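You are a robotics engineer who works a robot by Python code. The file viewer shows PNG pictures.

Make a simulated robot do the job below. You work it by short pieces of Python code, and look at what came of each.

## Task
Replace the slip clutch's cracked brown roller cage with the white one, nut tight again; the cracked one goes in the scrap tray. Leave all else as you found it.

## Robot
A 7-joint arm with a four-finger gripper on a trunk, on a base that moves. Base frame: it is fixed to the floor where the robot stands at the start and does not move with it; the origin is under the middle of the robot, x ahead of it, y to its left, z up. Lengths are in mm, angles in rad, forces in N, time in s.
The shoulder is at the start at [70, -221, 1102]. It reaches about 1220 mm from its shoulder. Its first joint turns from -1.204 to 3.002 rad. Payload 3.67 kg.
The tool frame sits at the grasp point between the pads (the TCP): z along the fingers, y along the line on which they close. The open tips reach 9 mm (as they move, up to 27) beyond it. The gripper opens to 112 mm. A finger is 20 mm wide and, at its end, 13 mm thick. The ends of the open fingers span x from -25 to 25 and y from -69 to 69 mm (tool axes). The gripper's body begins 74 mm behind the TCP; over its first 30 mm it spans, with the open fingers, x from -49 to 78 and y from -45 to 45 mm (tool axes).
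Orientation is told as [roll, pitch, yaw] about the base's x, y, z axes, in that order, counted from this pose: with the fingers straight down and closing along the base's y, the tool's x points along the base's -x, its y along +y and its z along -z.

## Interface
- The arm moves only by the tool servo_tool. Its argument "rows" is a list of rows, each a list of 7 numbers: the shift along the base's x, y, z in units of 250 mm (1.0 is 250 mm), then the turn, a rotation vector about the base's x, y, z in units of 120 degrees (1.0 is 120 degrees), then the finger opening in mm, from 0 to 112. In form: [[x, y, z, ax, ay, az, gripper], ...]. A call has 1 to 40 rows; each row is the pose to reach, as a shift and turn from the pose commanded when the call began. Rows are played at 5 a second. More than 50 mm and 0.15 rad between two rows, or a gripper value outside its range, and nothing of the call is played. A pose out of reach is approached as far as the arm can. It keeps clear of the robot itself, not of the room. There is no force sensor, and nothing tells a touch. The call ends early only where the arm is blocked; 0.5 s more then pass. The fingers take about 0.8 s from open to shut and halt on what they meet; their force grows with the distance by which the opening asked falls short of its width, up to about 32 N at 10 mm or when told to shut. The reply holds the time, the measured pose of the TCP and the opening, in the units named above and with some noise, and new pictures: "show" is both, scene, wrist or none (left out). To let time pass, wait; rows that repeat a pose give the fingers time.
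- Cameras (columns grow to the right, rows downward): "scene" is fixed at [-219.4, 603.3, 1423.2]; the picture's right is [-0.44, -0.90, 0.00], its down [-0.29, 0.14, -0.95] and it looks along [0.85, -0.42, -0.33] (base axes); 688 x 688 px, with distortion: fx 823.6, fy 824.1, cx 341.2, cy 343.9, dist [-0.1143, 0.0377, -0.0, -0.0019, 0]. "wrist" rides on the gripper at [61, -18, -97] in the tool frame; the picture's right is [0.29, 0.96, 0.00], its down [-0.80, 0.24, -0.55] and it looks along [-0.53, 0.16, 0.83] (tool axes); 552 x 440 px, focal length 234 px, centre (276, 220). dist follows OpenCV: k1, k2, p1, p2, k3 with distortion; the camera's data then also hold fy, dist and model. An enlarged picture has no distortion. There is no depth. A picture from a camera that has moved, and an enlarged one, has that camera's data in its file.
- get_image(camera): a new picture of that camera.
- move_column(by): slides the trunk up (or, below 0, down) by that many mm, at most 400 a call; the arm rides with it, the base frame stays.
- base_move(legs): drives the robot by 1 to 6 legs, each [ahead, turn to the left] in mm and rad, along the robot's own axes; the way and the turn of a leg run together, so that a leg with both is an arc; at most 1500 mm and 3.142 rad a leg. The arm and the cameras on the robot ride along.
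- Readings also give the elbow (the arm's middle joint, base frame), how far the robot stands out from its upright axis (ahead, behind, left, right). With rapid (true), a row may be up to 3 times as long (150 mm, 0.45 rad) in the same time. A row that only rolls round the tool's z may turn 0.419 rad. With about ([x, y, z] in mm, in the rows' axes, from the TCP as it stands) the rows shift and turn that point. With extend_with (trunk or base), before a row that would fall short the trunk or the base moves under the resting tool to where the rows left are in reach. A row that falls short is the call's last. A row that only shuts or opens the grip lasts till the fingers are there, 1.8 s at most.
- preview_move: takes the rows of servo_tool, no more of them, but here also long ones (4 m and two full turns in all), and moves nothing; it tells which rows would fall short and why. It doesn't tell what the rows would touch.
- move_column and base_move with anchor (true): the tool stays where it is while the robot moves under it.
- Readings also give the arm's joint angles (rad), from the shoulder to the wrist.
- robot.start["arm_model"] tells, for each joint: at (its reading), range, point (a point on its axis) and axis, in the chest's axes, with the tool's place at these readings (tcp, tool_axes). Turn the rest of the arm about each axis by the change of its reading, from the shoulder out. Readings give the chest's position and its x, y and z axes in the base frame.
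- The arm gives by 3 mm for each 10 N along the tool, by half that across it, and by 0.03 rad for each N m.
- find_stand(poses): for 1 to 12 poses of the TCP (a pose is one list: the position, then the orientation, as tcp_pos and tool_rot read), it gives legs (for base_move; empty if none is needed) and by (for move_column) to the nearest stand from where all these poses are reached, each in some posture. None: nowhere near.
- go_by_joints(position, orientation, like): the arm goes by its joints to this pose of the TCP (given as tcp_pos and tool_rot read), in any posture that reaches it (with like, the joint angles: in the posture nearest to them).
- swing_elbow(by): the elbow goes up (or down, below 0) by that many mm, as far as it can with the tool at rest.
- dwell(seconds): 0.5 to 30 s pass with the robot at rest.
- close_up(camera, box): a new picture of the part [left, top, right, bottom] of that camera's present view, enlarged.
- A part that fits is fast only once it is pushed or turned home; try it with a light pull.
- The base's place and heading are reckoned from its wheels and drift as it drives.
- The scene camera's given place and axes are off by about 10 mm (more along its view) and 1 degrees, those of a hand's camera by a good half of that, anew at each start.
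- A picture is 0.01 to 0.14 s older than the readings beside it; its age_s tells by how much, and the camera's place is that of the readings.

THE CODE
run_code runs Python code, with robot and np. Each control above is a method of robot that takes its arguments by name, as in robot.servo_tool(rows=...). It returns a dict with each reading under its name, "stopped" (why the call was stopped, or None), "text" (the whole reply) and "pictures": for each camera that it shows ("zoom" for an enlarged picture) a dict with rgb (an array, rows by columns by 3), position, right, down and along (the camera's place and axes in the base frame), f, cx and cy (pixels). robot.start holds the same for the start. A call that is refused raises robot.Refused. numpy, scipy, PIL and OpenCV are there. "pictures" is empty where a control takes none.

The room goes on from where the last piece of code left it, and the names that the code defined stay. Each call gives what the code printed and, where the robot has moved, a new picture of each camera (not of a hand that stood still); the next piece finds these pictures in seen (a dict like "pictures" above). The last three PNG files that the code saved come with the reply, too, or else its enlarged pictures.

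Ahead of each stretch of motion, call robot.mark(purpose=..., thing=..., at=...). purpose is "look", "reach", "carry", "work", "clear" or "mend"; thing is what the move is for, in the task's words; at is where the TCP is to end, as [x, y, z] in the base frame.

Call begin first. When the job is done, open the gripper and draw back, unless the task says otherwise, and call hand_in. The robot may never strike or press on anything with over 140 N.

Request:
begin()

```text
The code runs in /workdir/runs/start0.
t: 0.0
tcp_pos: [406.2, 168.4, 1056.5]
tool_rot: [0.001, 0.0, 0.0]
grip_width: 112.2
joint angles: [2.862, -0.077, 0.929, 2.143, -0.255, -0.784, 1.1]
elbow: [234.9, -154.9, 1591.9]
trunk travel left (down, up): [-550.0, 290.0]
robot x, y, heading: [-0.6, -0.2, 0.003]
stands out: [471.0, 280.0, 300.0, 300.0]
chest position: [0.6, 0.7, 1102.8]
chest axes: [[1.0, 0.0, -0.0001], [0.0, 1.0, 0.0001], [0.0001, -0.0001, 1.0]]
at 0 s; pictures: scene, wrist
```

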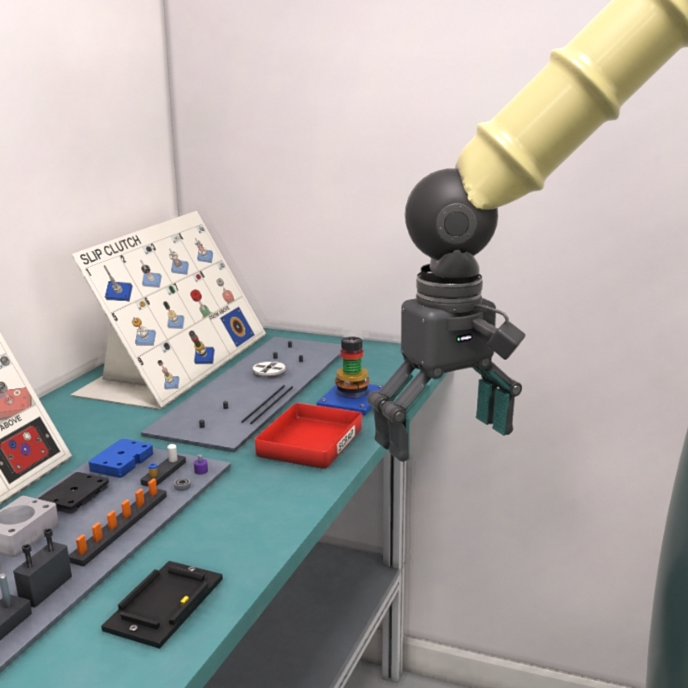

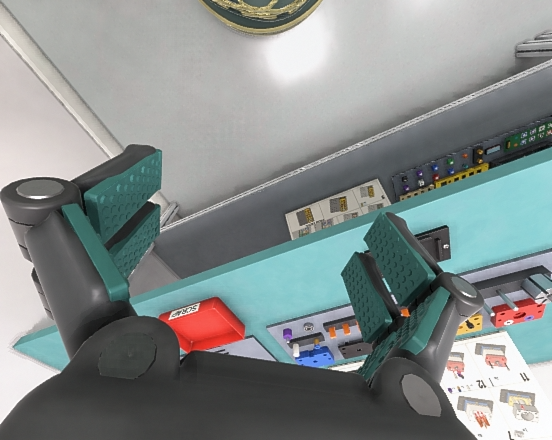

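```python
print(robot.start.keys())
print(robot.start['arm_model'])
for k,v in robot.start['pictures'].items():
    print(k,{a:b for a,b in v.items() if a!='rgb'})
from PIL import Image
def sv(p,name):
    Image.fromarray(p['rgb']).save(name)
z=robot.close_up(camera='scene',box=[70,205,270,405]); sv(z['pictures']['zoom'],'a.png')
z=robot.close_up(camera='scene',box=[295,320,410,435]); sv(z['pictures']['zoom'],'b.png'); zc=z['pictures']['zoom']
z=robot.close_up(camera='scene',box=[135,290,375,530]); sv(z['pictures']['zoom'],'c.png')
print({a:b for a,b in zc.items() if a!='rgb'},zc['rgb'].shape)
```

```text
dict_keys(['stopped', 'text', 't', 'tcp_pos', 'tool_rot', 'grip_width', 'joint angles', 'elbow', 'trunk travel left (down, up)', 'robot x, y, heading', 'stands out', 'chest position', 'chest axes', 'pictures', 'arm_model'])
{'at': [2.86182, -0.07679, 0.92782, 2.14396, -0.25447, -0.78295, 1.10026], 'range': [[-1.15192, 2.96706], [-0.40143, 2.56563], [-2.56563, 2.56563], [0.03491, 2.51327], [-2.86234, 2.86234], [-2.00713, 2.00713], [-3.00197, 3.00197]], 'point': [[69.9, -136.1, 0.1], [69.9, -221.4, 0.1], [112.8, -209.4, 149.6], [233.5, -152.3, 490.2], [302.3, -37.5, 406.4], [406.9, 167.7, 175.2], [407.0, 167.7, 120.2]], 'axis': [[0.0, -1.0, 0.0001], [0.9611, 0.0, -0.2761], [0.2753, 0.0768, 0.9583], [-0.7819, 0.5978, 0.1767], [0.3206, 0.6287, -0.7084], [0.8913, -0.4534, 0.001], [0.0011, 0.0, -1.0]], 'slides': [False, False, False, False, False, False, False], 'tcp': [407.2, 167.7, -46.3], 'tool_axes': [[-1.0, 0.0001, -0.0011], [0.0001, 1.0, 0.0], [0.0011, 0.0, -1.0]]}
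scene {'position': array([-219.4,  603.3, 1423.2]), 'right': array([-0.4426, -0.8967,  0.    ]), 'down': array([-0.2924,  0.1443, -0.9453]), 'along': array([ 0.8477, -0.4184, -0.3261]), 'f': 823.6, 'cx': 341.2, 'cy': 343.9, 'fy': 824.1, 'dist': array([-0.1143,  0.0377, -0.    , -0.0019,  0.    ]), 'model': 'radial', 'age_s': 0.099}
wrist {'position': array([ 345. ,  148.4, 1152. ]), 'right': array([-2.866e-01,  9.580e-01,  6.000e-04]), 'down': array([0.7972, 0.2383, 0.5547]), 'along': array([ 0.5313,  0.1595, -0.8321]), 'f': 234.3, 'cx': 276.0, 'cy': 220.0, 'age_s': 0.115}
{'position': array([-219.4,  603.3, 1423.2]), 'right': array([-0.4426, -0.8967,  0.    ]), 'down': array([-0.2924,  0.1443, -0.9453]), 'along': array([ 0.8477, -0.4184, -0.3261]), 'f': 4918.0, 'cx': 275.9, 'cy': 142.7, 'age_s': 0.099} (688, 688, 3)
at 0 s; pictures: a.png, b.png, c.png
```

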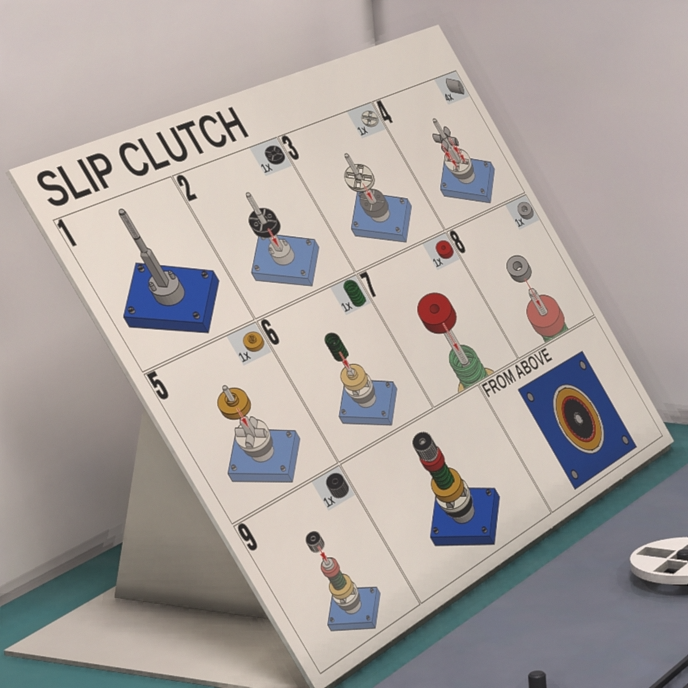

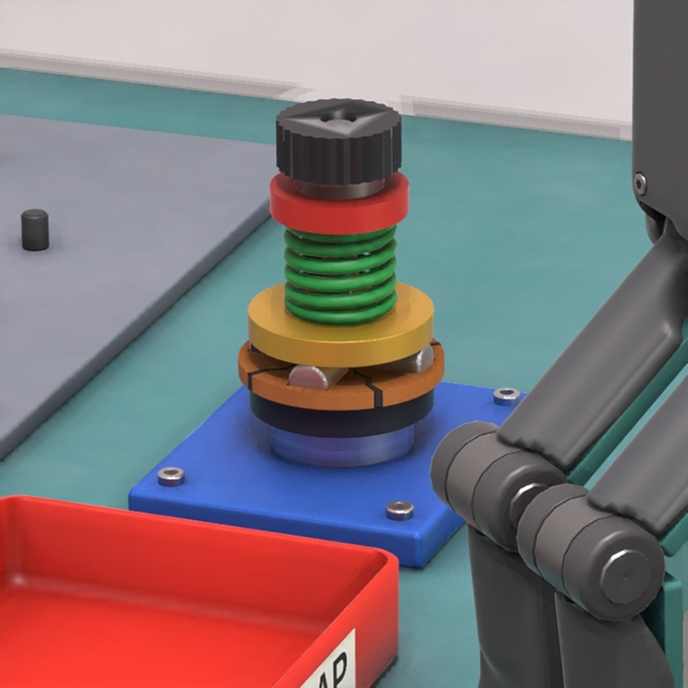

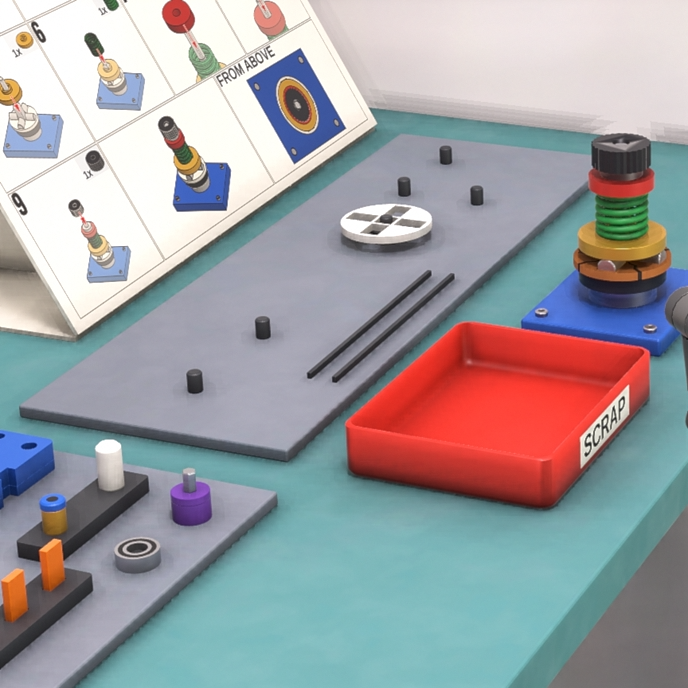

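```python
z=robot.close_up(camera='scene',box=[85,230,165,310]); sv(z['pictures']['zoom'],'a.png')
z=robot.close_up(camera='scene',box=[155,220,235,300]); sv(z['pictures']['zoom'],'b.png')
z=robot.close_up(camera='scene',box=[115,280,200,365]); sv(z['pictures']['zoom'],'c.png')
```

```text
at 0 s; pictures: a.png, b.png, c.png
```

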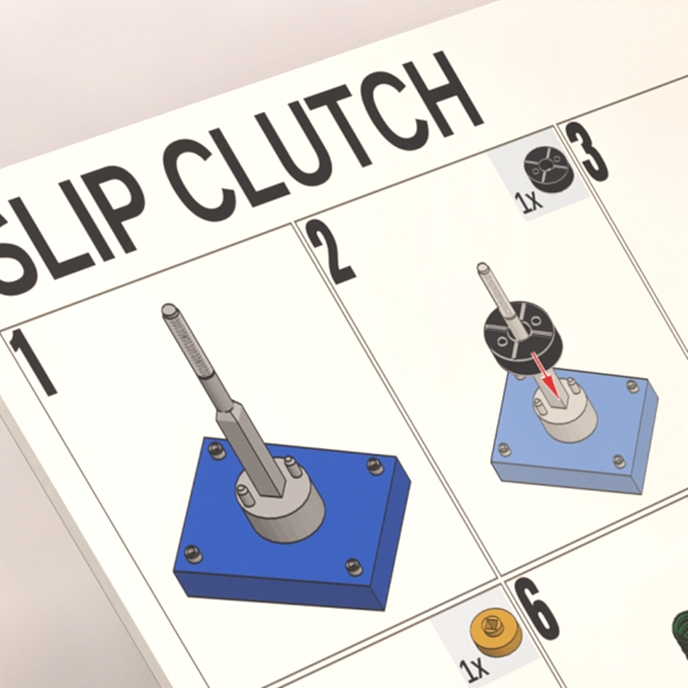

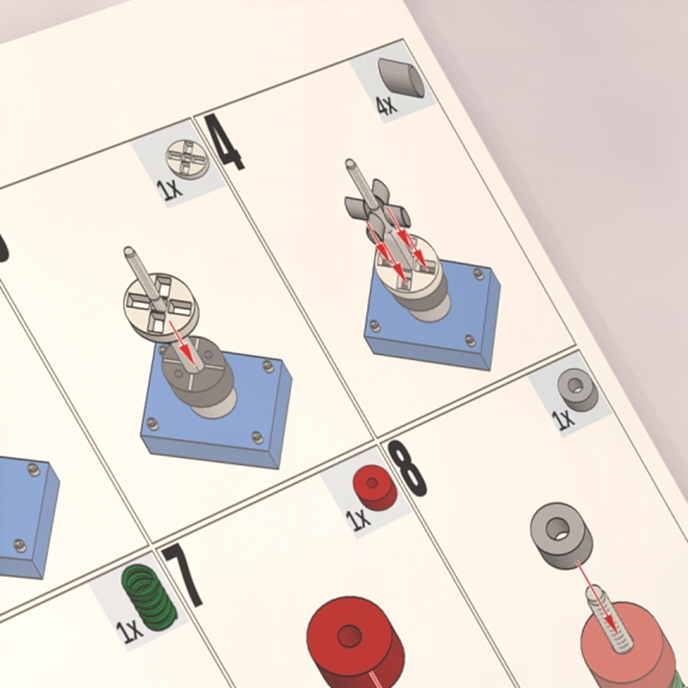

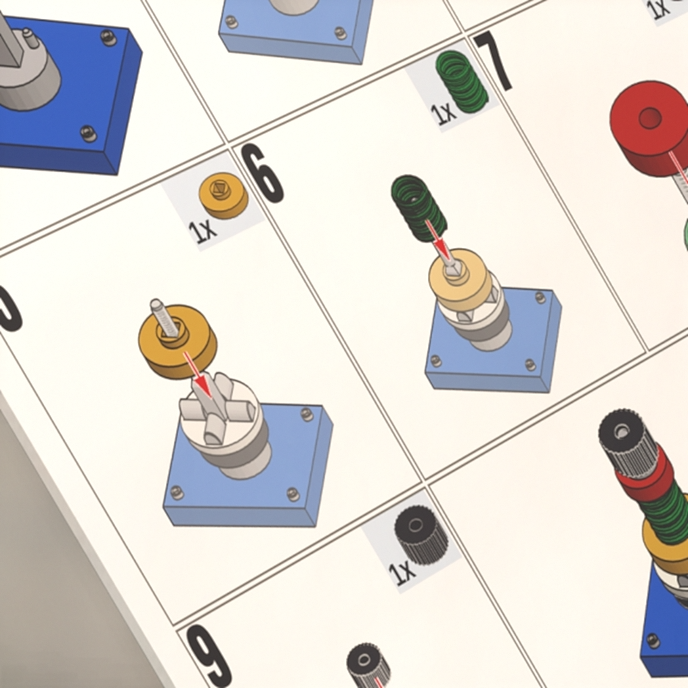

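```python
z=robot.close_up(camera='scene',box=[180,260,265,345]); sv(z['pictures']['zoom'],'a.png')
z=robot.close_up(camera='scene',box=[140,315,225,400]); sv(z['pictures']['zoom'],'b.png')
z=robot.close_up(camera='scene',box=[230,330,320,420]); sv(z['pictures']['zoom'],'c.png')
```

```text
at 0 s; pictures: a.png, b.png, c.png
```

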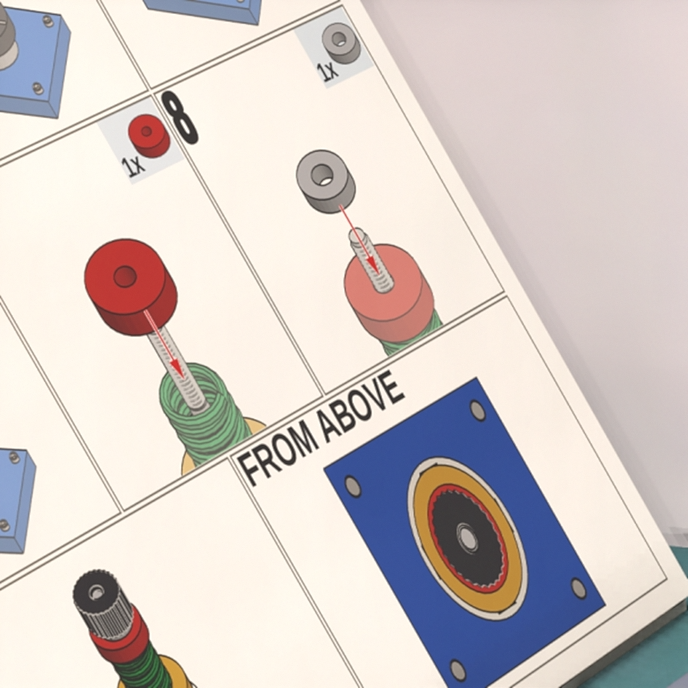

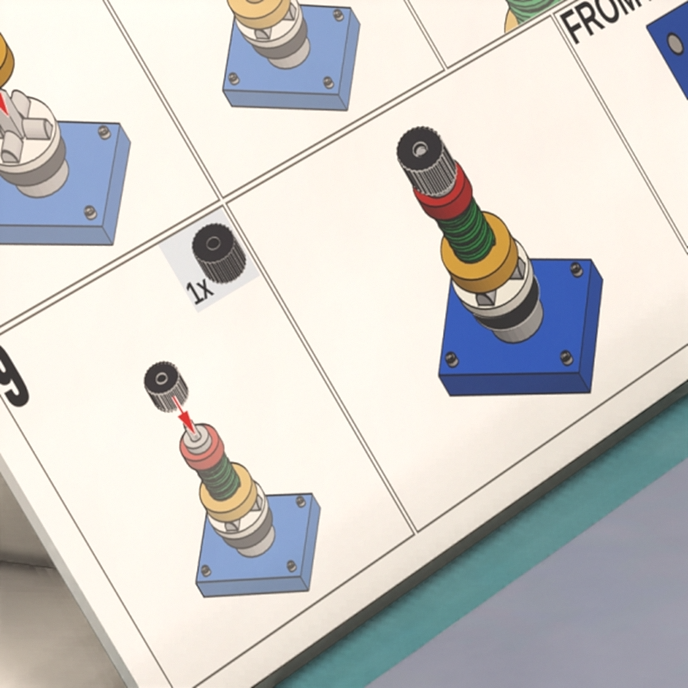

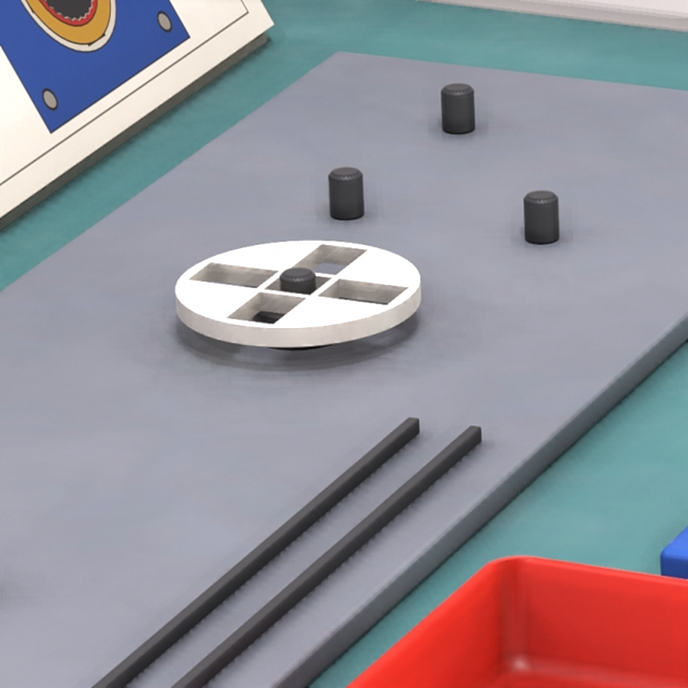

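```python
import cv2
from scipy.spatial.transform import Rotation as Rot
def ray(p,u,v):
    if 'dist' in p and p.get('dist') is not None:
        K=np.array([[p['f'],0,p['cx']],[0,p.get('fy',p['f']),p['cy']],[0,0,1]])
        x,y=cv2.undistortPoints(np.array([[[u,v]]],float),K,np.array(p['dist'],float))[0,0]
    else:
        x=(u-p['cx'])/p['f']; y=(v-p['cy'])/p['f']
    d=p['along']+x*p['right']+y*p['down']
    return np.array(p['position'],float),d/np.linalg.norm(d)
def proj(p,P):
    d=np.array(P,float)-p['position']
    x=d@p['right']/(d@p['along']); y=d@p['down']/(d@p['along'])
    if 'dist' in p and p.get('dist') is not None:
        k1,k2,p1,p2,k3=p['dist']; r2=x*x+y*y; s=1+k1*r2+k2*r2*r2+k3*r2**3
        x,y=x*s+2*p1*x*y+p2*(r2+2*x*x), y*s+p1*(r2+2*y*y)+2*p2*x*y
    return np.array([p['cx']+p['f']*x,p['cy']+p.get('fy',p['f'])*y])
def onz(p,u,v,z):
    o,d=ray(p,u,v); return o+d*(z-o[2])/d[2]
def tri(obs):
    A=np.zeros((3,3));b=np.zeros(3);R=[]
    for p,u,v in obs:
        o,d=ray(p,u,v); M=np.eye(3)-np.outer(d,d); A+=M;b+=M@o;R.append((o,M))
    X=np.linalg.solve(A,b)
    return X,[round(float(np.linalg.norm(M@(X-o))),1) for o,M in R]
np.set_printoptions(precision=2,suppress=True)
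z=robot.close_up(camera='wrist',box=[150,270,370,390]); w0=z['pictures']['zoom']; sv(w0,'a.png')
print({a:b for a,b in w0.items() if a!='rgb'},w0['rgb'].shape)
z=robot.close_up(camera='scene',box=[135,290,375,530]); s0=z['pictures']['zoom']
z=robot.close_up(camera='scene',box=[0,400,288,688]); s1=z['pictures']['zoom']; sv(s1,'b.png')
```

```text
{'position': array([ 345. ,  148.4, 1152. ]), 'right': array([-0.29,  0.96,  0.  ]), 'down': array([0.8 , 0.24, 0.55]), 'along': array([ 0.53,  0.16, -0.83]), 'f': 588.0, 'cx': 316.1, 'cy': -56.0, 'age_s': 0.115} (440, 552, 3)
at 0 s; pictures: a.png, b.png
```

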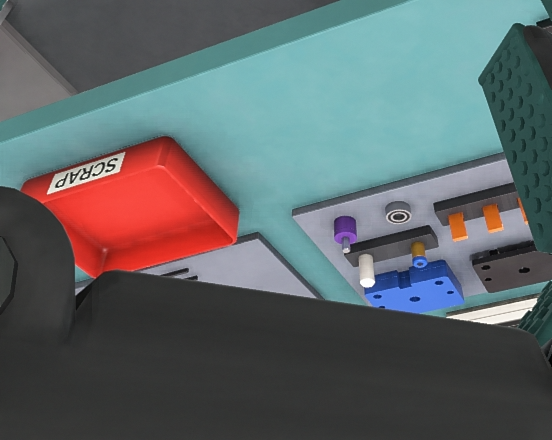

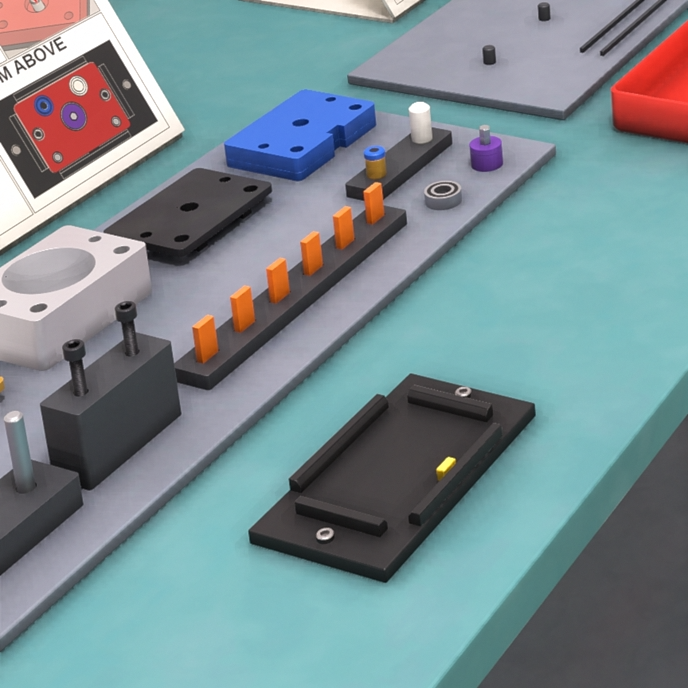

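```python
for n,a,b in [('matcorner2',(292,210),(277,493)),('matcorner1',(259,233),(289,454)),('bearing',(398,210),(137,548)),('purple top',(346,249),(190,471)),('white top',(367,284),(108,444)),('tray top corner',(166,138),(547,460))]:
    print(n,tri([(w0,*a),(s0,*b)]))
S=robot.start['pictures']['scene']
for zt in [870,]:
    for n,uv in [('edge1',(205,660)),('edge2',(385,448)),]:
        print(n,onz(S,*uv,zt))
```

```text
matcorner2 (array([818.69, 268.2 , 857.43]), [8.6, 8.6])
matcorner1 (array([859.77, 247.99, 857.9 ]), [7.6, 7.6])
bearing (array([780.5 , 352.56, 864.89]), [8.3, 8.3])
purple top (array([814.65, 315.47, 884.53]), [6.4, 6.4])
white top (array([852.52, 347.14, 890.3 ]), [5.8, 5.8])
tray top corner (array([727.19, 150.9 , 885.07]), [16.2, 16.2])
edge1 [423.02 435.37 870.  ]
edge2 [757.3   47.41 870.  ]
at 0 s; pictures: none, as the robot has not moved
```

```python
zt=852
for n,uv,h in [('plate front corner',(418,567),0),('plate left corner',(131,508),0),('hub base',(342,440),10)]:
    print(n,onz(zc,*uv,zt+h))
for n,uv,h in [('peg1',(195,388),5),('peg2',(263,335),5),('cage',(386,235),5),('peg3',(404,192),5),('peg4',(476,202),5),('peg5',(446,161),5),('rail a0',(310,377),5),('rail a1',(430,273),5),('rail b0',(335,380),5),('rail b1',(452,276),5),('tray',(547,505),0),('tray',(349,470),0),('tray',(650,393),0),('mat',(289,454),5),('mat',(20,408),5),('mat',(400,134),5),('card',(78,338),0),('card',(376,128),0)]:
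    print(n,onz(s0,*uv,zt+h))
for uv in [(205,660),(385,448),(440,385)]: print(onz(S,*uv,zt))
W=robot.start['pictures']['wrist']
for uv in [(135,305),(350,230),(550,160),(12,347)]: print(onz(W,*uv,zt))
```

```text
plate front corner [915.12  -1.81 852.  ]
plate left corner [989.86  53.8  852.  ]
hub base [987.33 -14.25 862.  ]
peg1 [982.76 264.42 857.  ]
peg2 [1038.47  204.56  857.  ]
cage [1163.31   75.34  857.  ]
peg3 [1237.05   32.56  857.  ]
peg4 [1195.58   -5.04  857.  ]
peg5 [1285.59  -20.26  857.  ]
rail a0 [967.85 199.83 857.  ]
rail a1 [1086.67   75.03  857.  ]
rail b0 [957.46 188.24 857.  ]
rail b1 [1075.6    64.28  857.  ]
tray [771.44 139.94 852.  ]
tray [855.08 218.4  852.  ]
tray [870.24  27.49 852.  ]
mat [878.   244.15 857.  ]
mat [1000.54  361.15  857.  ]
mat [1358.85  -13.21  857.  ]
card [1095.19  303.81  852.  ]
card [1394.63   -7.44  852.  ]
[443.92 429.91 852.  ]
[789.08  29.32 852.  ]
[ 973.69 -190.78  852.  ]
[816.93  -8.71 852.  ]
[521.24 323.69 852.  ]
[342.53 524.01 852.  ]
[1070.24 -297.43  852.  ]
at 0 s; pictures: none, as the robot has not moved
```

```python
z=robot.close_up(camera='scene',box=[355,300,535,480]); sg=z['pictures']['zoom']; sv(sg,'a.png')
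z=robot.close_up(camera='scene',box=[325,360,380,415]); sv(z['pictures']['zoom'],'b.png')
z=robot.close_up(camera='scene',box=[240,280,480,520]); sw=z['pictures']['zoom']; sv(sw,'c.png')
poses=[[987,-14,960,0,0,0.7],[1285,-20,870,0,0,0.7],[982,264,870,0,0,0.7],[1163,75,870,0,0,0.7],[860,123,900,0,0,0.7],[987,-14,1050,0,0,0.7]]
print(robot.find_stand(poses=poses)['text'])
```

```text
legs: [[450.0, 0.0]]
by: 0.0
at 0 s; pictures: scene, wrist, a.png, b.png, c.png
```

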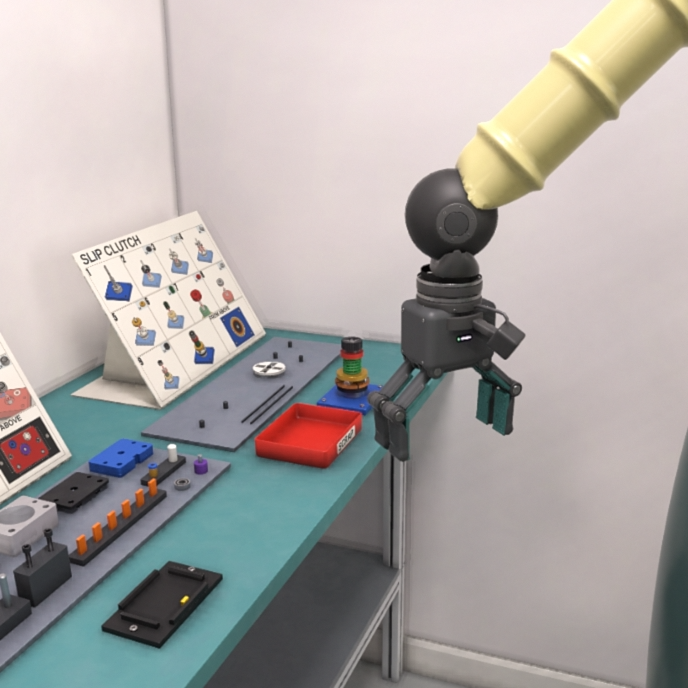

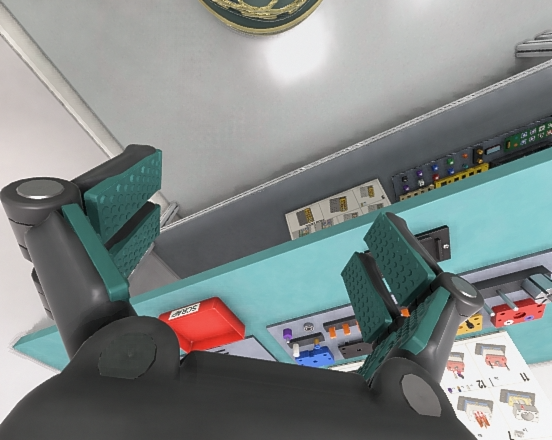

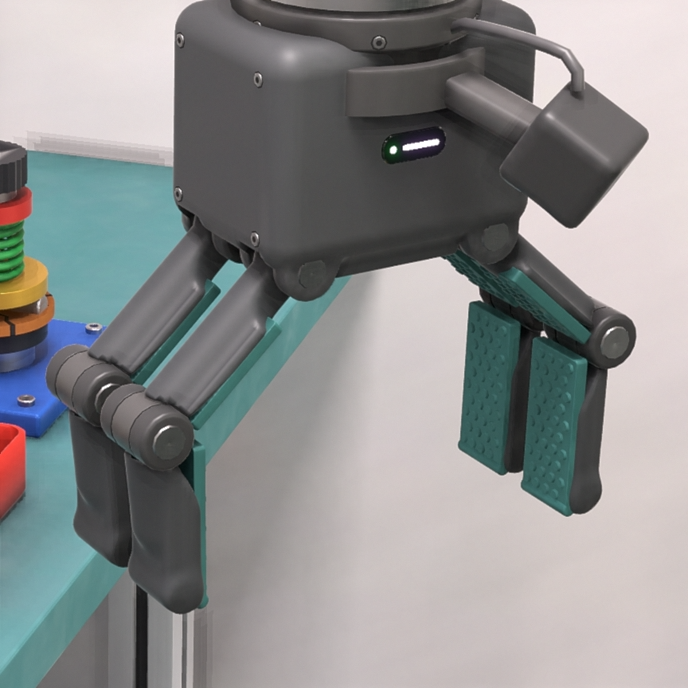

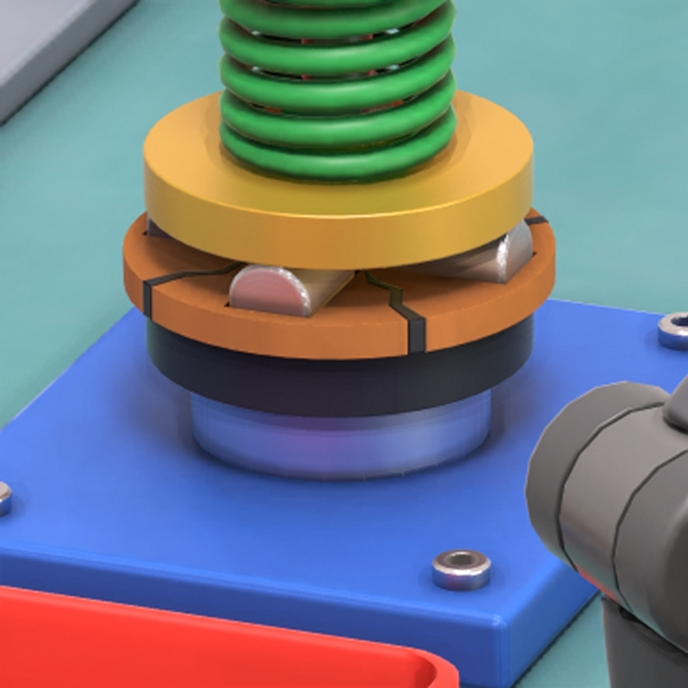

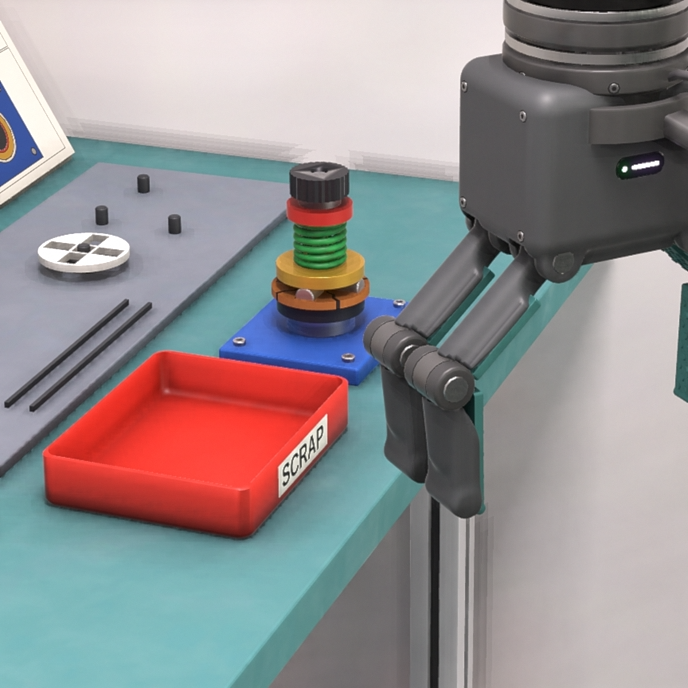

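```python
rs=[robot.get_image(camera='wrist') for i in range(8)]
print(rs[0]['text']); print(rs[0].keys())
for r in rs: print(r.get('tcp_pos'),r.get('tool_rot'),r.get('grip_width'),r['pictures']['wrist']['position'])
z=robot.close_up(camera='wrist',box=[60,130,210,290]); wl=z['pictures']['zoom']; sv(wl,'a.png')
z=robot.close_up(camera='wrist',box=[320,195,470,355]); wr=z['pictures']['zoom']; sv(wr,'b.png')
print(z.keys())
np.set_printoptions(precision=4,suppress=True)
print({a:b for a,b in wr.items() if a!='rgb'})
np.set_printoptions(precision=2,suppress=True)
```

```text
taken
dict_keys(['stopped', 'text', 'taken', 'pictures'])
None None None [ 345.   148.4 1152. ]
None None None [ 345.   148.4 1152. ]
None None None [ 345.   148.4 1152. ]
None None None [ 345.   148.4 1152. ]
None None None [ 345.   148.4 1152. ]
None None None [ 345.   148.4 1152. ]
None None None [ 345.   148.4 1152. ]
None None None [ 345.   148.4 1152. ]
dict_keys(['stopped', 'text', '2.75 times; it has an f, cx and cy of its own', 'pictures'])
{'position': array([ 345. ,  148.4, 1152. ]), 'right': array([-0.2866,  0.958 ,  0.0006]), 'down': array([0.7972, 0.2383, 0.5547]), 'along': array([ 0.5313,  0.1595, -0.8321]), 'f': 644.4, 'cx': -51.2, 'cy': 68.8, 'age_s': 0.115}
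at 0 s; pictures: a.png, b.png
```

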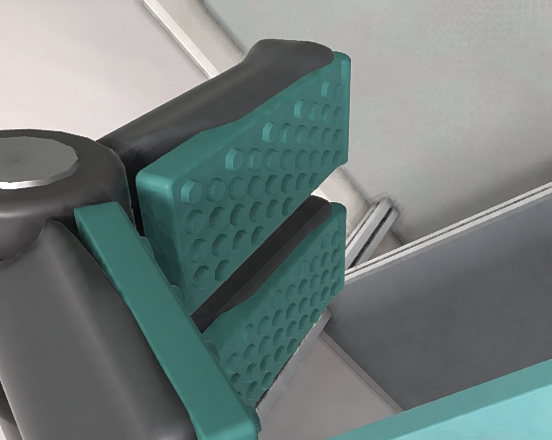

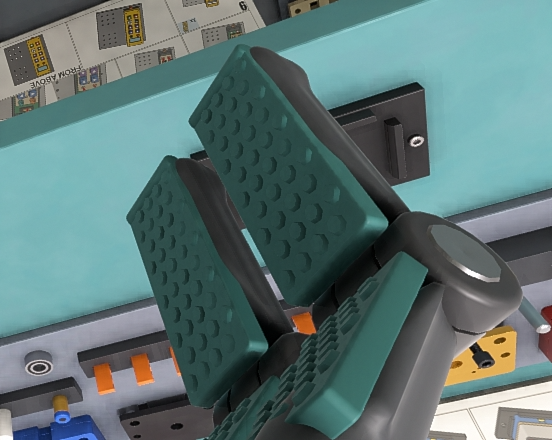

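```python
R0=np.diag([-1.,1,-1])
def Rtool(rpy): return Rot.from_euler('xyz',rpy).as_matrix()@R0
st=robot.start
print(st['tcp_pos'],st['tool_rot'])
Rt=Rtool(st['tool_rot']); tp=np.array(st['tcp_pos'])
Wc=st['pictures']['wrist']
np.set_printoptions(precision=4,suppress=True)
print(Rt.T@(Wc['position']-tp),Rt.T@Wc['right'],Rt.T@Wc['down'],Rt.T@Wc['along'])
np.set_printoptions(precision=2,suppress=True)
def tool_on_y(p,u,v,y):
    o,d=ray(p,u,v); o=Rt.T@(o-tp); d=Rt.T@d
    return o+d*(y-o[1])/d[1]
for uv in [(350,55),(348,162),(346,207),(344,290),(165,180)]: print('L',tool_on_y(wl,*uv,-56))
for uv in [(240,45),(189,122),(166,157),(126,220),(372,232),(287,303),(252,350),(192,406)]: print('R',tool_on_y(wr,*uv,56))
for P in [(25,-56,9),(5,-56,9),(-5,-56,9),(-25,-56,9),(25,56,9)]:
    print(P,proj(sg,tp+Rt@np.array(P)))
```

```text
[406.2, 168.4, 1056.5] [0.001, 0.0, 0.0]
[ 61.2    -19.9045 -95.52  ] [0.2866 0.958  0.0004] [-0.7972  0.2389 -0.5545] [-0.5313  0.1587  0.8323]
L [ 20.01 -56.    -0.55]
L [  1.55 -56.    -0.08]
L [ -7.14 -56.    -0.35]
L [-25.87 -56.    -0.13]
L [ 21.44 -56.   -42.67]
R [12.7  56.   15.57]
R [-8.3  56.   15.98]
R [-19.07  56.    16.14]
R [-40.33  56.    15.96]
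R [ 12.44  56.   -33.6 ]
R [ -6.83  56.   -31.52]
R [-17.97  56.   -32.72]
R [-37.65  56.   -31.73]
(25, -56, 9) [595.67 572.  ]
(5, -56, 9) [550.57 542.67]
(-5, -56, 9) [528.68 528.45]
(-25, -56, 9) [486.18 500.81]
(25, 56, 9) [238.8  659.18]
at 0 s; pictures: none, as the robot has not moved
```

```python
from scipy.optimize import least_squares
CP0=np.array([61.2,-19.9,-95.5]); CR0=np.array([[0.2866,0.958,0.0004],[-0.7972,0.2389,-0.5545],[-0.5313,0.1587,0.8323]]).T
u_,s_,vt_=np.linalg.svd(CR0); CR0=u_@vt_
def nrm(p,u,v): return np.array([(u-p['cx'])/p['f'],(v-p['cy'])/p['f']])
padobs=[(wl,(350,55),(1,1,-1,0)),(wl,(348,162),(1,0,-1,0)),(wl,(346,207),(-1,0,-1,0)),(wl,(344,290),(-1,1,-1,0)),
(wr,(240,45),(1,1,1,0)),(wr,(189,122),(1,0,1,0)),(wr,(166,157),(-1,0,1,0)),(wr,(126,220),(-1,1,1,0)),
(wl,(165,180),(1,1,-1,1)),(wr,(372,232),(1,1,1,1)),(wr,(287,303),(1,0,1,1)),(wr,(252,350),(-1,1-1,1,1)),(wr,(192,406),(-1,1,1,1))]
def res(x):
    C=CP0+x[:3]; R=Rot.from_rotvec(x[3:6]).as_matrix()@CR0
    r=[]
    for p,uv,(sx,o,sy,top) in padobs:
        P=np.array([sx*(x[6] if o else x[7]),sy*56,x[8] if top else 9])
        c=R.T@(P-C); r+=list((c[:2]/c[2]-nrm(p,*uv))*644/(3 if top else 1.5))
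    r+=list(x[:3]/5)+list(x[3:6]/0.01)+[(x[6]-25)/0.5,(x[7]-5)/0.5]
    return r
s=least_squares(res,[0,0,0,0,0,0,25,5,-35]); print(s.x,s.x[3:6]*57.3); print(np.array(s.fun))
```

```text
[  8.72   4.11  -1.38   0.     0.01   0.    24.88   5.03 -36.65] [0.02 0.42 0.04]
[-0.09  0.2  -0.97 -0.86 -0.62  0.17 -0.98 -1.26 -0.24 -1.02  0.46 -0.03
  0.81  0.19  1.04 -0.26  2.8   1.77 -0.61 -3.62 -0.3   2.85 -0.63  0.1
 -0.96  3.3   1.74  0.82 -0.28  0.03  0.74  0.07 -0.23  0.07]
at 0 s; pictures: none, as the robot has not moved
```

```python
robot.mark(purpose='reach',thing='slip clutch nut',at=[786,168,1056])
r=robot.base_move(legs=[[380,0]])
print(r['text'])
last=r
```

```text
t: 2.5
tcp_pos: [785.8, 164.7, 1056.6]
tool_rot: [0.001, 0.0, -0.002]
grip_width: 112.2
joint angles: [2.862, -0.077, 0.929, 2.143, -0.255, -0.784, 1.1]
elbow: [612.1, -157.1, 1589.8]
trunk travel left (down, up): [-550.0, 290.0]
robot x, y, heading: [377.9, -1.3, 0.003]
stands out: [470.0, 280.0, 300.0, 300.0]
chest position: [378.7, -1.2, 1102.0]
chest axes: [[1.0, -0.0013, 0.0005], [0.0013, 1.0, 0.0001], [-0.0005, -0.0001, 1.0]]
at 2 s; pictures: scene, wrist
```

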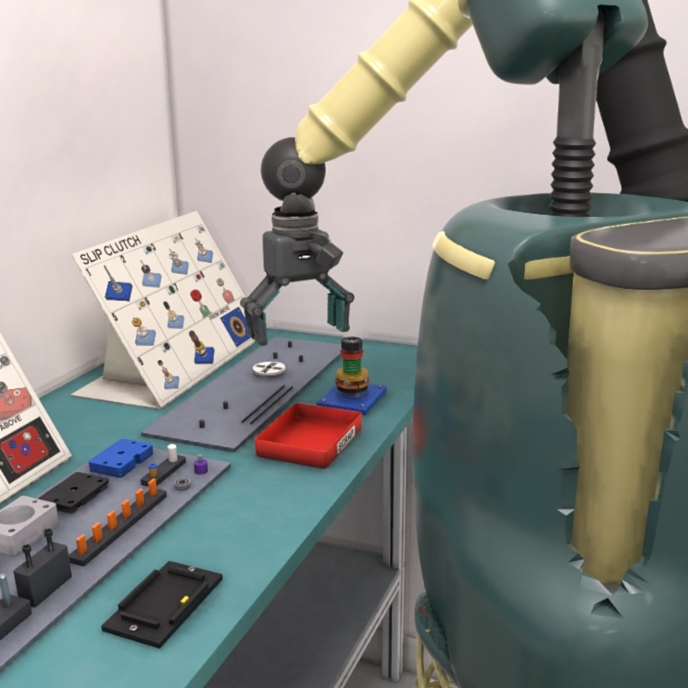

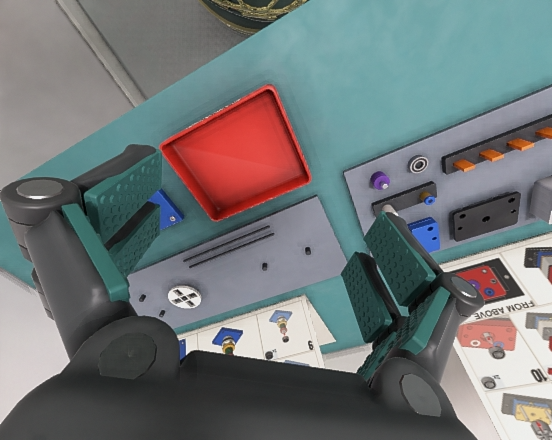

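```python
def pose_of(r): return np.array(r['tcp_pos'],float),Rtool(r['tool_rot'])
def zoom(cam,box,name=None):
    p=robot.close_up(camera=cam,box=[float(b) for b in box])['pictures']['zoom']
    p['cam']=cam; p['tp'],p['Rt']=pose_of(last); p['grip']=last['grip_width']
    if name: sv(p,name)
    return p
w1a=zoom('wrist',[125,185,355,325],'a.png')
w1b=zoom('wrist',[150,75,440,235],'b.png')
sg1=zoom('scene',[235,235,365,365],'c.png')
print(w1a['Rt'].T@(w1a['position']-w1a['tp']), seen['wrist']['position'], w1a['position'],w1a['tp'])
print(sg1['position'],sg1['right'])
```

```text
[ 61.66 -18.73 -95.22] [ 724.1  146.  1151.8] [ 724.1  146.  1151.8] [ 785.8  164.7 1056.6]
[-219.4  603.3 1423.2] [-0.44 -0.9   0.  ]
at 2 s; pictures: a.png, b.png, c.png
```

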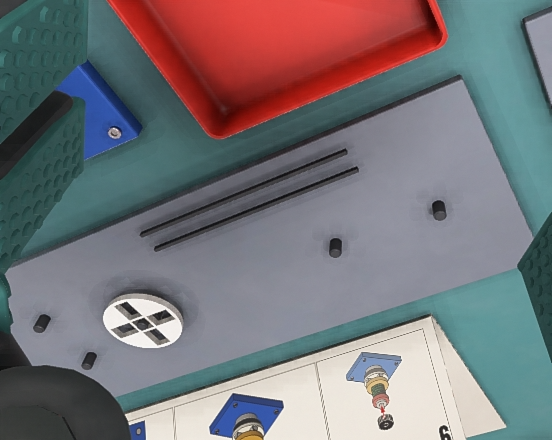

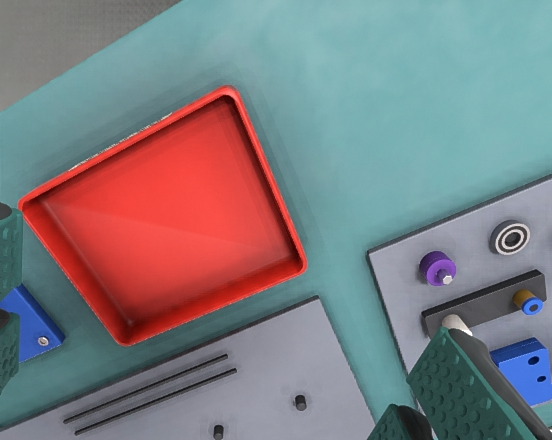

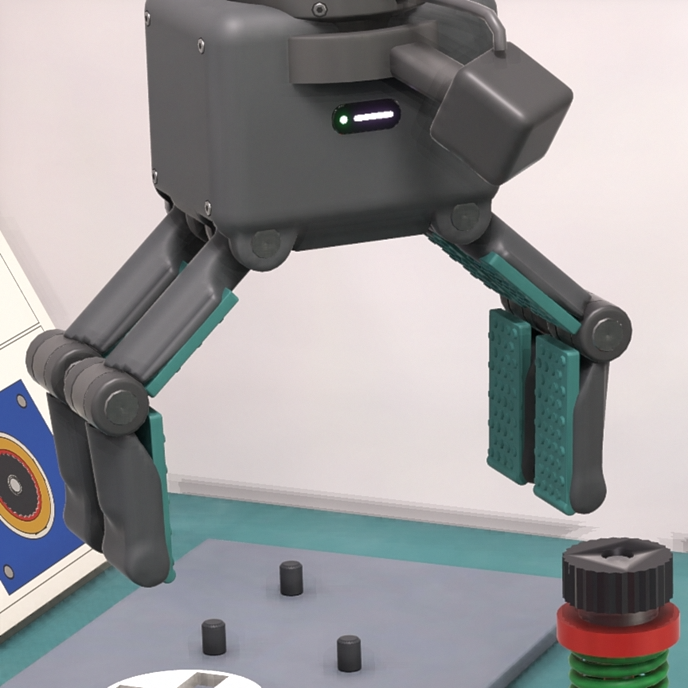

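```python
for p in (sg,wl,wr): p['tp'],p['Rt']=pose_of(robot.start)
for p in (sg,s0,zc,sw): p['cam']='scene'
for p in (wl,wr): p['cam']='wrist'
SC0=np.array(S['position']); SR0=np.array([S['right'],S['down'],S['along']]).T
u_,s_,vt_=np.linalg.svd(SR0); SR0=u_@vt_
sm=zoom('scene',[185,330,315,460],'a.png')
wm1=zoom('wrist',[130,265,215,333],'b.png')
wm2=zoom('wrist',[235,210,325,282],'c.png')
```

```text
at 2 s; pictures: a.png, b.png, c.png
```

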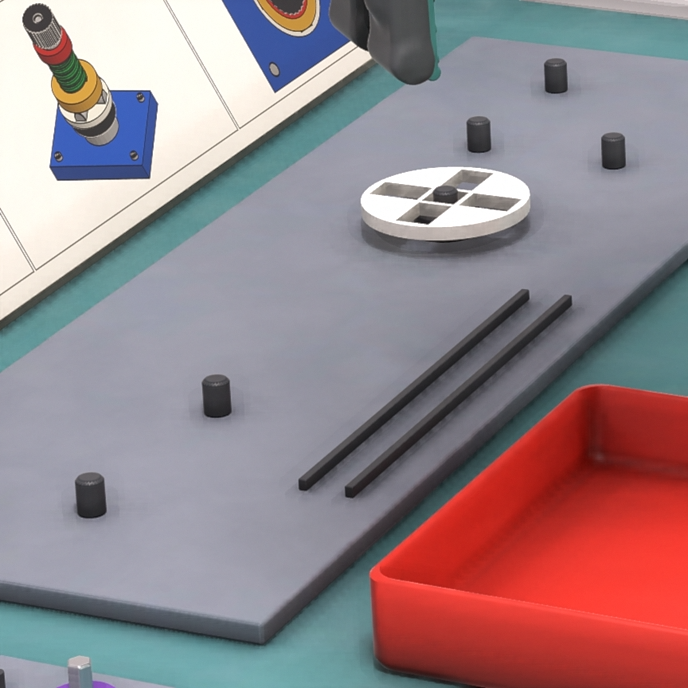

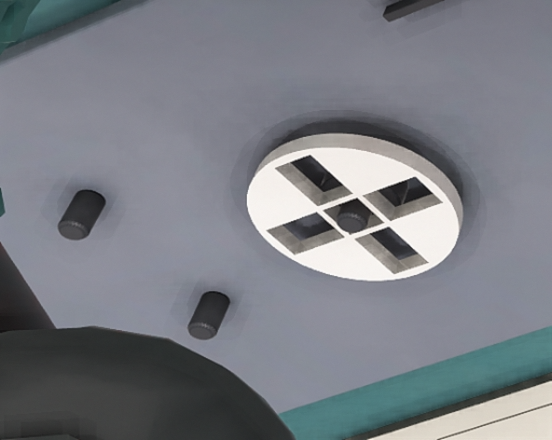

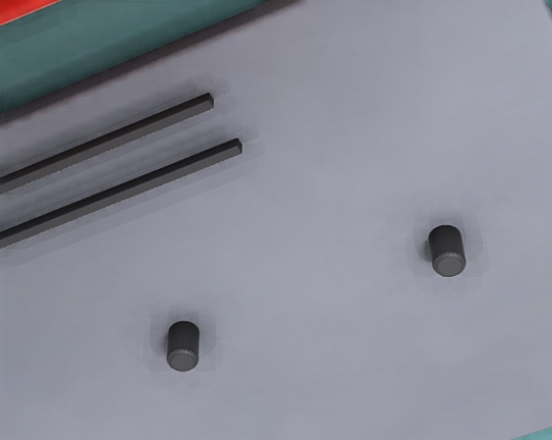

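```python
CAL=np.zeros(12); CAL[:6]=s.x[:6]
def campose(p,cal=None):
    cal=CAL if cal is None else cal
    if p['cam']=='wrist':
        C=CP0+cal[:3]; R=Rot.from_rotvec(cal[3:6]).as_matrix()@CR0
        return p['tp']+p['Rt']@C, p['Rt']@R
    return SC0+cal[6:9], Rot.from_rotvec(cal[9:12]).as_matrix()@SR0
def pj(p,P,cal=None):
    C,R=campose(p,cal); c=(np.asarray(P,float)-C)@R
    return np.stack([p['cx']+p['f']*c[...,0]/c[...,2],p['cy']+p['f']*c[...,1]/c[...,2]],-1)
def ry(p,u,v):
    C,R=campose(p); d=R@np.append(nrm(p,u,v),1); return C,d/np.linalg.norm(d)
def oz(p,u,v,z):
    o,d=ry(p,u,v); return o+d*(z-o[2])/d[2]
OBS=[('peg1',sm,(90,478)),('peg2',sm,(216,380)),('peg3',sm,(478,120.5)),('peg4',sm,(613,136.5)),('cpeg',sm,(445.5,190)),
('peg1',wm2,(449.5,264.5)),('peg2',wm2,(182.5,361)),('peg3',wm1,(202,331)),('peg4',wm1,(73,230)),('cpeg',wm1,(351,224)),
('screwL',zc,(171,472)),('screwL',w1a,(114,133)),('railb0',sm,(350,488)),('raila0',sm,(303,481)),('railb0',wm2,(213,104)),('raila0',wm2,(241,150)),
('mc1',s0,(289,452)),('mc1',w1b,(318,298)),('mc2',s0,(277,492)),('mc2',w1b,(369,252)),('bear',s0,(137,547)),('bear',w1b,(512,238)),('purp',s0,(190,471)),('purp',w1b,(447,279))]
TOBS=[(sg1,(572,513),(25,-56,9)),(sg1,(534,495),(5,-56,9)),(sg1,(518,484),(-5,-56,9)),(sg1,(487,467),(-25,-56,9)),(sg1,(175,582),(25,56,9))]
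def BA():
    global CAL,PTS
    names=sorted({o[0] for o in OBS})
    init=[]
    for n in names:
        A=np.zeros((3,3));b=np.zeros(3)
        for m,p,uv in OBS:
            if m==n:
                o,d=ry(p,*uv); M=np.eye(3)-np.outer(d,d); A+=M;b+=M@o
        init.append(np.linalg.solve(A,b))
    keys=sorted({tuple(p['tp']) for m,p,uv in OBS if p['cam']=='wrist'}|{tuple(p['tp']) for p,uv,P in TOBS})
    def mod(p,x):
        if tuple(p.get('tp',())) not in keys: return p
        k=keys.index(tuple(p['tp'])); d=x[12+3*len(names)+6*k:][:6]
        q=dict(p); q['tp']=p['tp']+d[:3]; q['Rt']=Rot.from_rotvec(d[3:]).as_matrix()@p['Rt']; return q
    def f(x):
        cal=x[:12]; r=list(res(list(cal[:6])+[24.9,5,-36.6]))
        for m,p,uv in OBS:
            i=names.index(m); r+=list((pj(mod(p,x),x[12+3*i:15+3*i],cal)-uv)/1.5)
        for p,uv,P in TOBS:
            q=mod(p,x); r+=list((pj(q,q['tp']+q['Rt']@np.array(P,float),cal)-uv)/3)
        r+=list(cal[6:9]/12)+list(cal[9:]/0.018)
        d=x[12+3*len(names):].reshape(-1,6); r+=list((d[:,:3]/0.5).ravel())+list((d[:,3:]/0.002).ravel())
        pz=[x[12+3*names.index(n)+2] for n in ('peg1','peg2','peg3','peg4')]
        r+=list((np.array(pz)-np.mean(pz))/0.2)
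        return np.array(r)
    o=least_squares(f,np.concatenate([CAL,np.ravel(init),np.zeros(6*len(keys))]),x_scale='jac')
    CAL=o.x[:12]; PTS={n:o.x[12+3*i:15+3*i] for i,n in enumerate(names)}
    print('cost',o.cost,len(o.fun),'wrist',CAL[:3],CAL[3:6]*57.3,'scene',CAL[6:9],CAL[9:]*57.3)
    for n in names: print(n,PTS[n])
    return o
o=BA()
print(o.fun[34:])
zp=PTS['screwL'][2]
for z in (zp-5,zp-3): print(oz(zc,342,440,z))
print(oz(zc,399,506,zp),oz(zc,506,392,zp),(PTS['screwL']+oz(zc,506,392,zp))/2)
```

```text
Traceback (most recent call last):
  File "code14", line 51, in <module>
    o=BA()
  File "code14", line 46, in BA
    o=least_squares(f,np.concatenate([CAL,np.ravel(init),np.zeros(6*len(keys))]),x_scale='jac')
  File "code14", line 36, in f
    cal=x[:12]; r=list(res(list(cal[:6])+[24.9,5,-36.6]))
                       ~~~^^^^^^^^^^^^^^^^^^^^^^^^^^^^^^
  File "code10", line 14, in res
    r+=list(x[:3]/5)+list(x[3:6]/0.01)+[(x[6]-25)/0.5,(x[7]-5)/0.5]
            ~~~~~^~
TypeError: unsupported operand type(s) for /: 'list' and 'int'
at 2 s; pictures: none, as the robot has not moved
```

```python
_res=res
def res(x): return _res(np.array(x,float))
o=BA()
print(o.fun[34:])
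zp=PTS['screwL'][2]
for z in (zp-5,zp-3): print(oz(zc,342,440,z))
print(oz(zc,399,506,zp),oz(zc,506,392,zp),(PTS['screwL']+oz(zc,506,392,zp))/2)
```

```text
cost 34.173242218025166 108 wrist [ 8.83  4.26 -1.33] [0.06 0.37 0.09] scene [-0.25 -9.9  -2.33] [ 0.6   0.39 -0.07]
bear [764.54 352.06 869.28]
cpeg [1105.8    89.31  874.92]
mc1 [845.68 247.99 859.5 ]
mc2 [802.55 268.97 860.94]
peg1 [939.86 269.41 871.2 ]
peg2 [993.02 211.74 871.18]
peg3 [1175.16   48.94  871.19]
peg4 [1136.35   12.09  871.21]
purp [797.18 315.02 886.36]
raila0 [924.4  208.22 863.95]
railb0 [912.49 197.55 864.32]
screwL [935.82  58.17 868.26]
[ 0.23  0.32  0.18 -0.17  0.29 -0.01 -0.05  0.45 -0.11 -0.07  0.09  0.27
  0.17  0.06  0.19  0.16 -0.12  0.16 -0.06 -0.09  0.15  0.01  0.23  0.19
 -0.74 -0.38 -0.61 -0.36 -0.4  -0.56 -0.33 -0.49 -0.13 -0.07 -0.12 -0.17
  0.55  0.28  0.49  0.68  0.56  0.39  0.48  0.81  0.06  0.04  0.05  0.09
 -1.19  1.05  0.53 -0.05  0.51  0.14  0.36 -0.99 -0.03 -0.41 -0.02 -0.83
 -0.19  0.58  0.37 -0.07  0.    0.03  0.01 -0.03  0.02 -0.13  0.04 -0.08
 -0.03  0.07]
[944.7   -0.35 863.26]
[940.52   1.78 865.26]
[885.66  12.09 868.26] [944.14 -53.93 868.26] [939.98   2.12 868.26]
at 2 s; pictures: none, as the robot has not moved
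```

```python
def tool_on(p,u,v,ax,val):
    o,d=ry(p,u,v); o=p['Rt'].T@(o-p['tp']); d=p['Rt'].T@d
    return o+d*(val-o[ax])/d[ax]
for uv,x in [((265,244),32),((462,215),32),((118,407),27),((606,331),27)]: print(tool_on(sg1,*uv,0,x))
AX=np.array([940.,2])
def on_axis(p,u,v,ax=None):
    ax=AX if ax is None else ax
    o,d=ry(p,u,v); t=((ax-o[:2])@d[:2])/(d[:2]@d[:2]); return o+t*d
for n,l,r_,v in [('nut top',277,402,118),('nut bot',277,402,165),('cap top',270,410,184),('cap bot',270,410,212),('spring',285,397,300),('plate top',248,435,310),('plate bot',248,435,334),('cage top',238,445,358),('cage bot',238,445,377),('disc bot',251,434,405)]:
    a=on_axis(zc,l,v);b=on_axis(zc,r_,v); print(n,(a+b)/2,np.linalg.norm(a-b))

CMD={'p':np.array([785.8,164.7,1056.6]),'yaw':-0.001,'g':112.}
def smooth(t): return t*t*(3-2*t)
def rows_for(pts):
    return [[*((np.array(p[:3])-CMD['p'])/250),0,0,(p[3]-CMD['yaw'])/(2*np.pi/3),float(np.clip(p[4],0,112))] for p in pts]
def cur(): return np.array([*CMD['p'],CMD['yaw'],CMD['g']])
def seg(a,b,step=35,ang=0.13,n=None,ease=True):
    a=np.array(a,float);b=np.array(b,float)
    k=1.5 if ease else 1
    if n is None: n=int(max(1,np.ceil(k*np.linalg.norm(b[:3]-a[:3])/step),np.ceil(k*abs(b[3]-a[3])/ang)))
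    return [a+(b-a)*(smooth(i/n) if ease else i/n) for i in range(1,n+1)]
def play(pts,show='none',**kw):
    global last
    pts=[np.array(p,float) for p in pts]
    while pts:
        ch,pts=pts[:40],pts[40:]
        r=robot.servo_tool(rows=[[float(v) for v in row] for row in rows_for(ch)],show=show if not pts else 'none',**kw); last=r
        CMD['p']=ch[-1][:3].copy(); CMD['yaw']=float(ch[-1][3]); CMD['g']=float(ch[-1][4])
        if r['stopped']:
            print('STOPPED',r['text']); return r
    e=np.array(r['tcp_pos'])-CMD['p']
    print('t',r['t'],'cmd',cur(),'tcp',r['tcp_pos'],'err',e,'rot',r['tool_rot'],'grip',r['grip_width'],'j',r['joint angles'])
    return r
def prev(pts): print(robot.preview_move(rows=[[float(v) for v in row] for row in rows_for(pts)])['text'])
prev([[935,7,1030,-1.2,70],[940,2,980,-2.1,60],[940,2,980,-0.5,60],[940,2,980,1,60],[940,2,980,2.5,60],[940,2,980,3.5,60]])
prev([[935,7,1030,-1.2,70],[940,2,980,-2.4,60],[940,2,980,-2.7,60]])
```

```text
[ 32.    31.41 -78.42]
[ 32.   -22.8  -79.25]
[ 27.    70.17 -40.01]
[ 27.   -66.28 -41.36]
nut top [940.05   2.61 963.61] 35.05623392160256
nut bot [940.06   2.64 949.59] 35.17597137751152
cap top [939.94   2.55 943.92] 39.449618950683714
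cap bot [939.95   2.57 935.5 ] 39.53015940136295
spring [939.94   2.31 908.76] 31.830858047493987
plate top [939.57   2.35 905.85] 53.1708274924179
plate bot [939.57   2.36 898.5 ] 53.264674627009455
cage top [939.47   2.44 891.18] 59.06009115193896
cage bot [939.47   2.45 885.32] 59.14286202967368
disc bot [939.48   2.14 876.6 ] 52.39957513800347
every row is in reach
every row is in reach
at 2 s; pictures: scene, wrist
```

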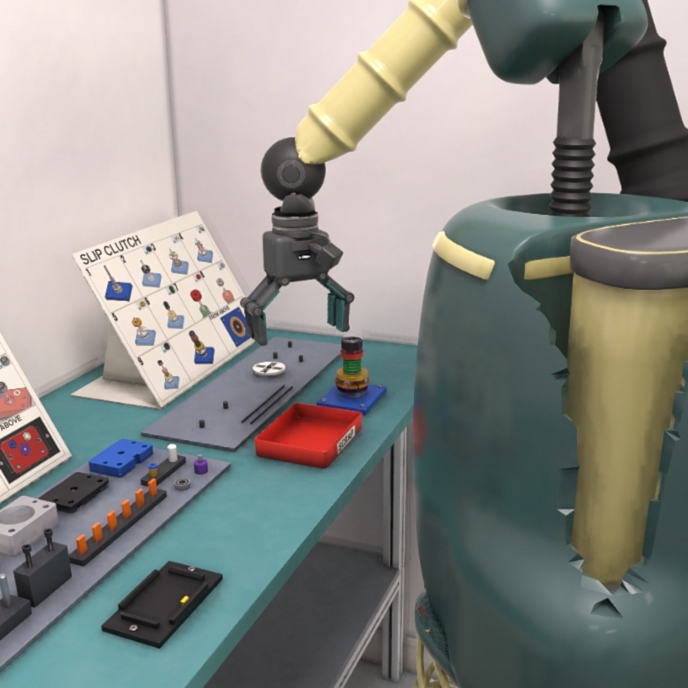

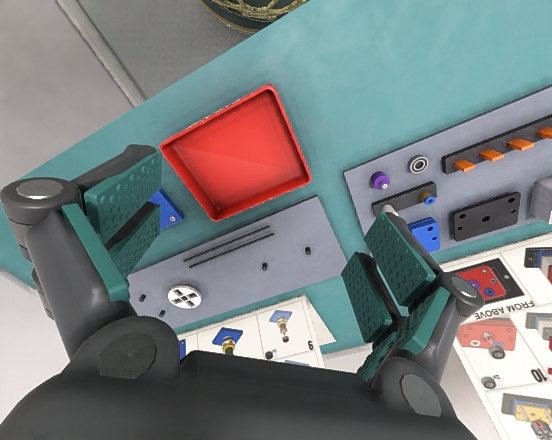

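```python
def tipz(w): return 9+np.sqrt(56.1**2-(w/2-15)**2)-38.3
robot.mark(purpose='reach',thing='nut',at=[940,2,978])
play(seg(cur(),[925,18,1030,-1.2,80],ang=0.148))
w2=zoom('wrist',[0,0,552,440])
c=pj(w2,[940,2,915]); print(c)
w2a=zoom('wrist',[c[0]-80,c[1]-70,c[0]+80,c[1]+58],'a.png')
sg2=zoom('scene',[285,255,415,385],'b.png')
```

```text
t 5.4 cmd [ 925.    18.  1030.    -1.2   80. ] tcp [924.5, 17.9, 1027.7] err [-0.5 -0.1 -2.3] rot [0.005, -0.002, -1.197] grip 80.5 j [2.843, -0.087, 0.483, 2.119, -0.098, -0.716, 1.759]
[272.77 181.58]
at 5 s; pictures: scene, wrist, a.png, b.png
```

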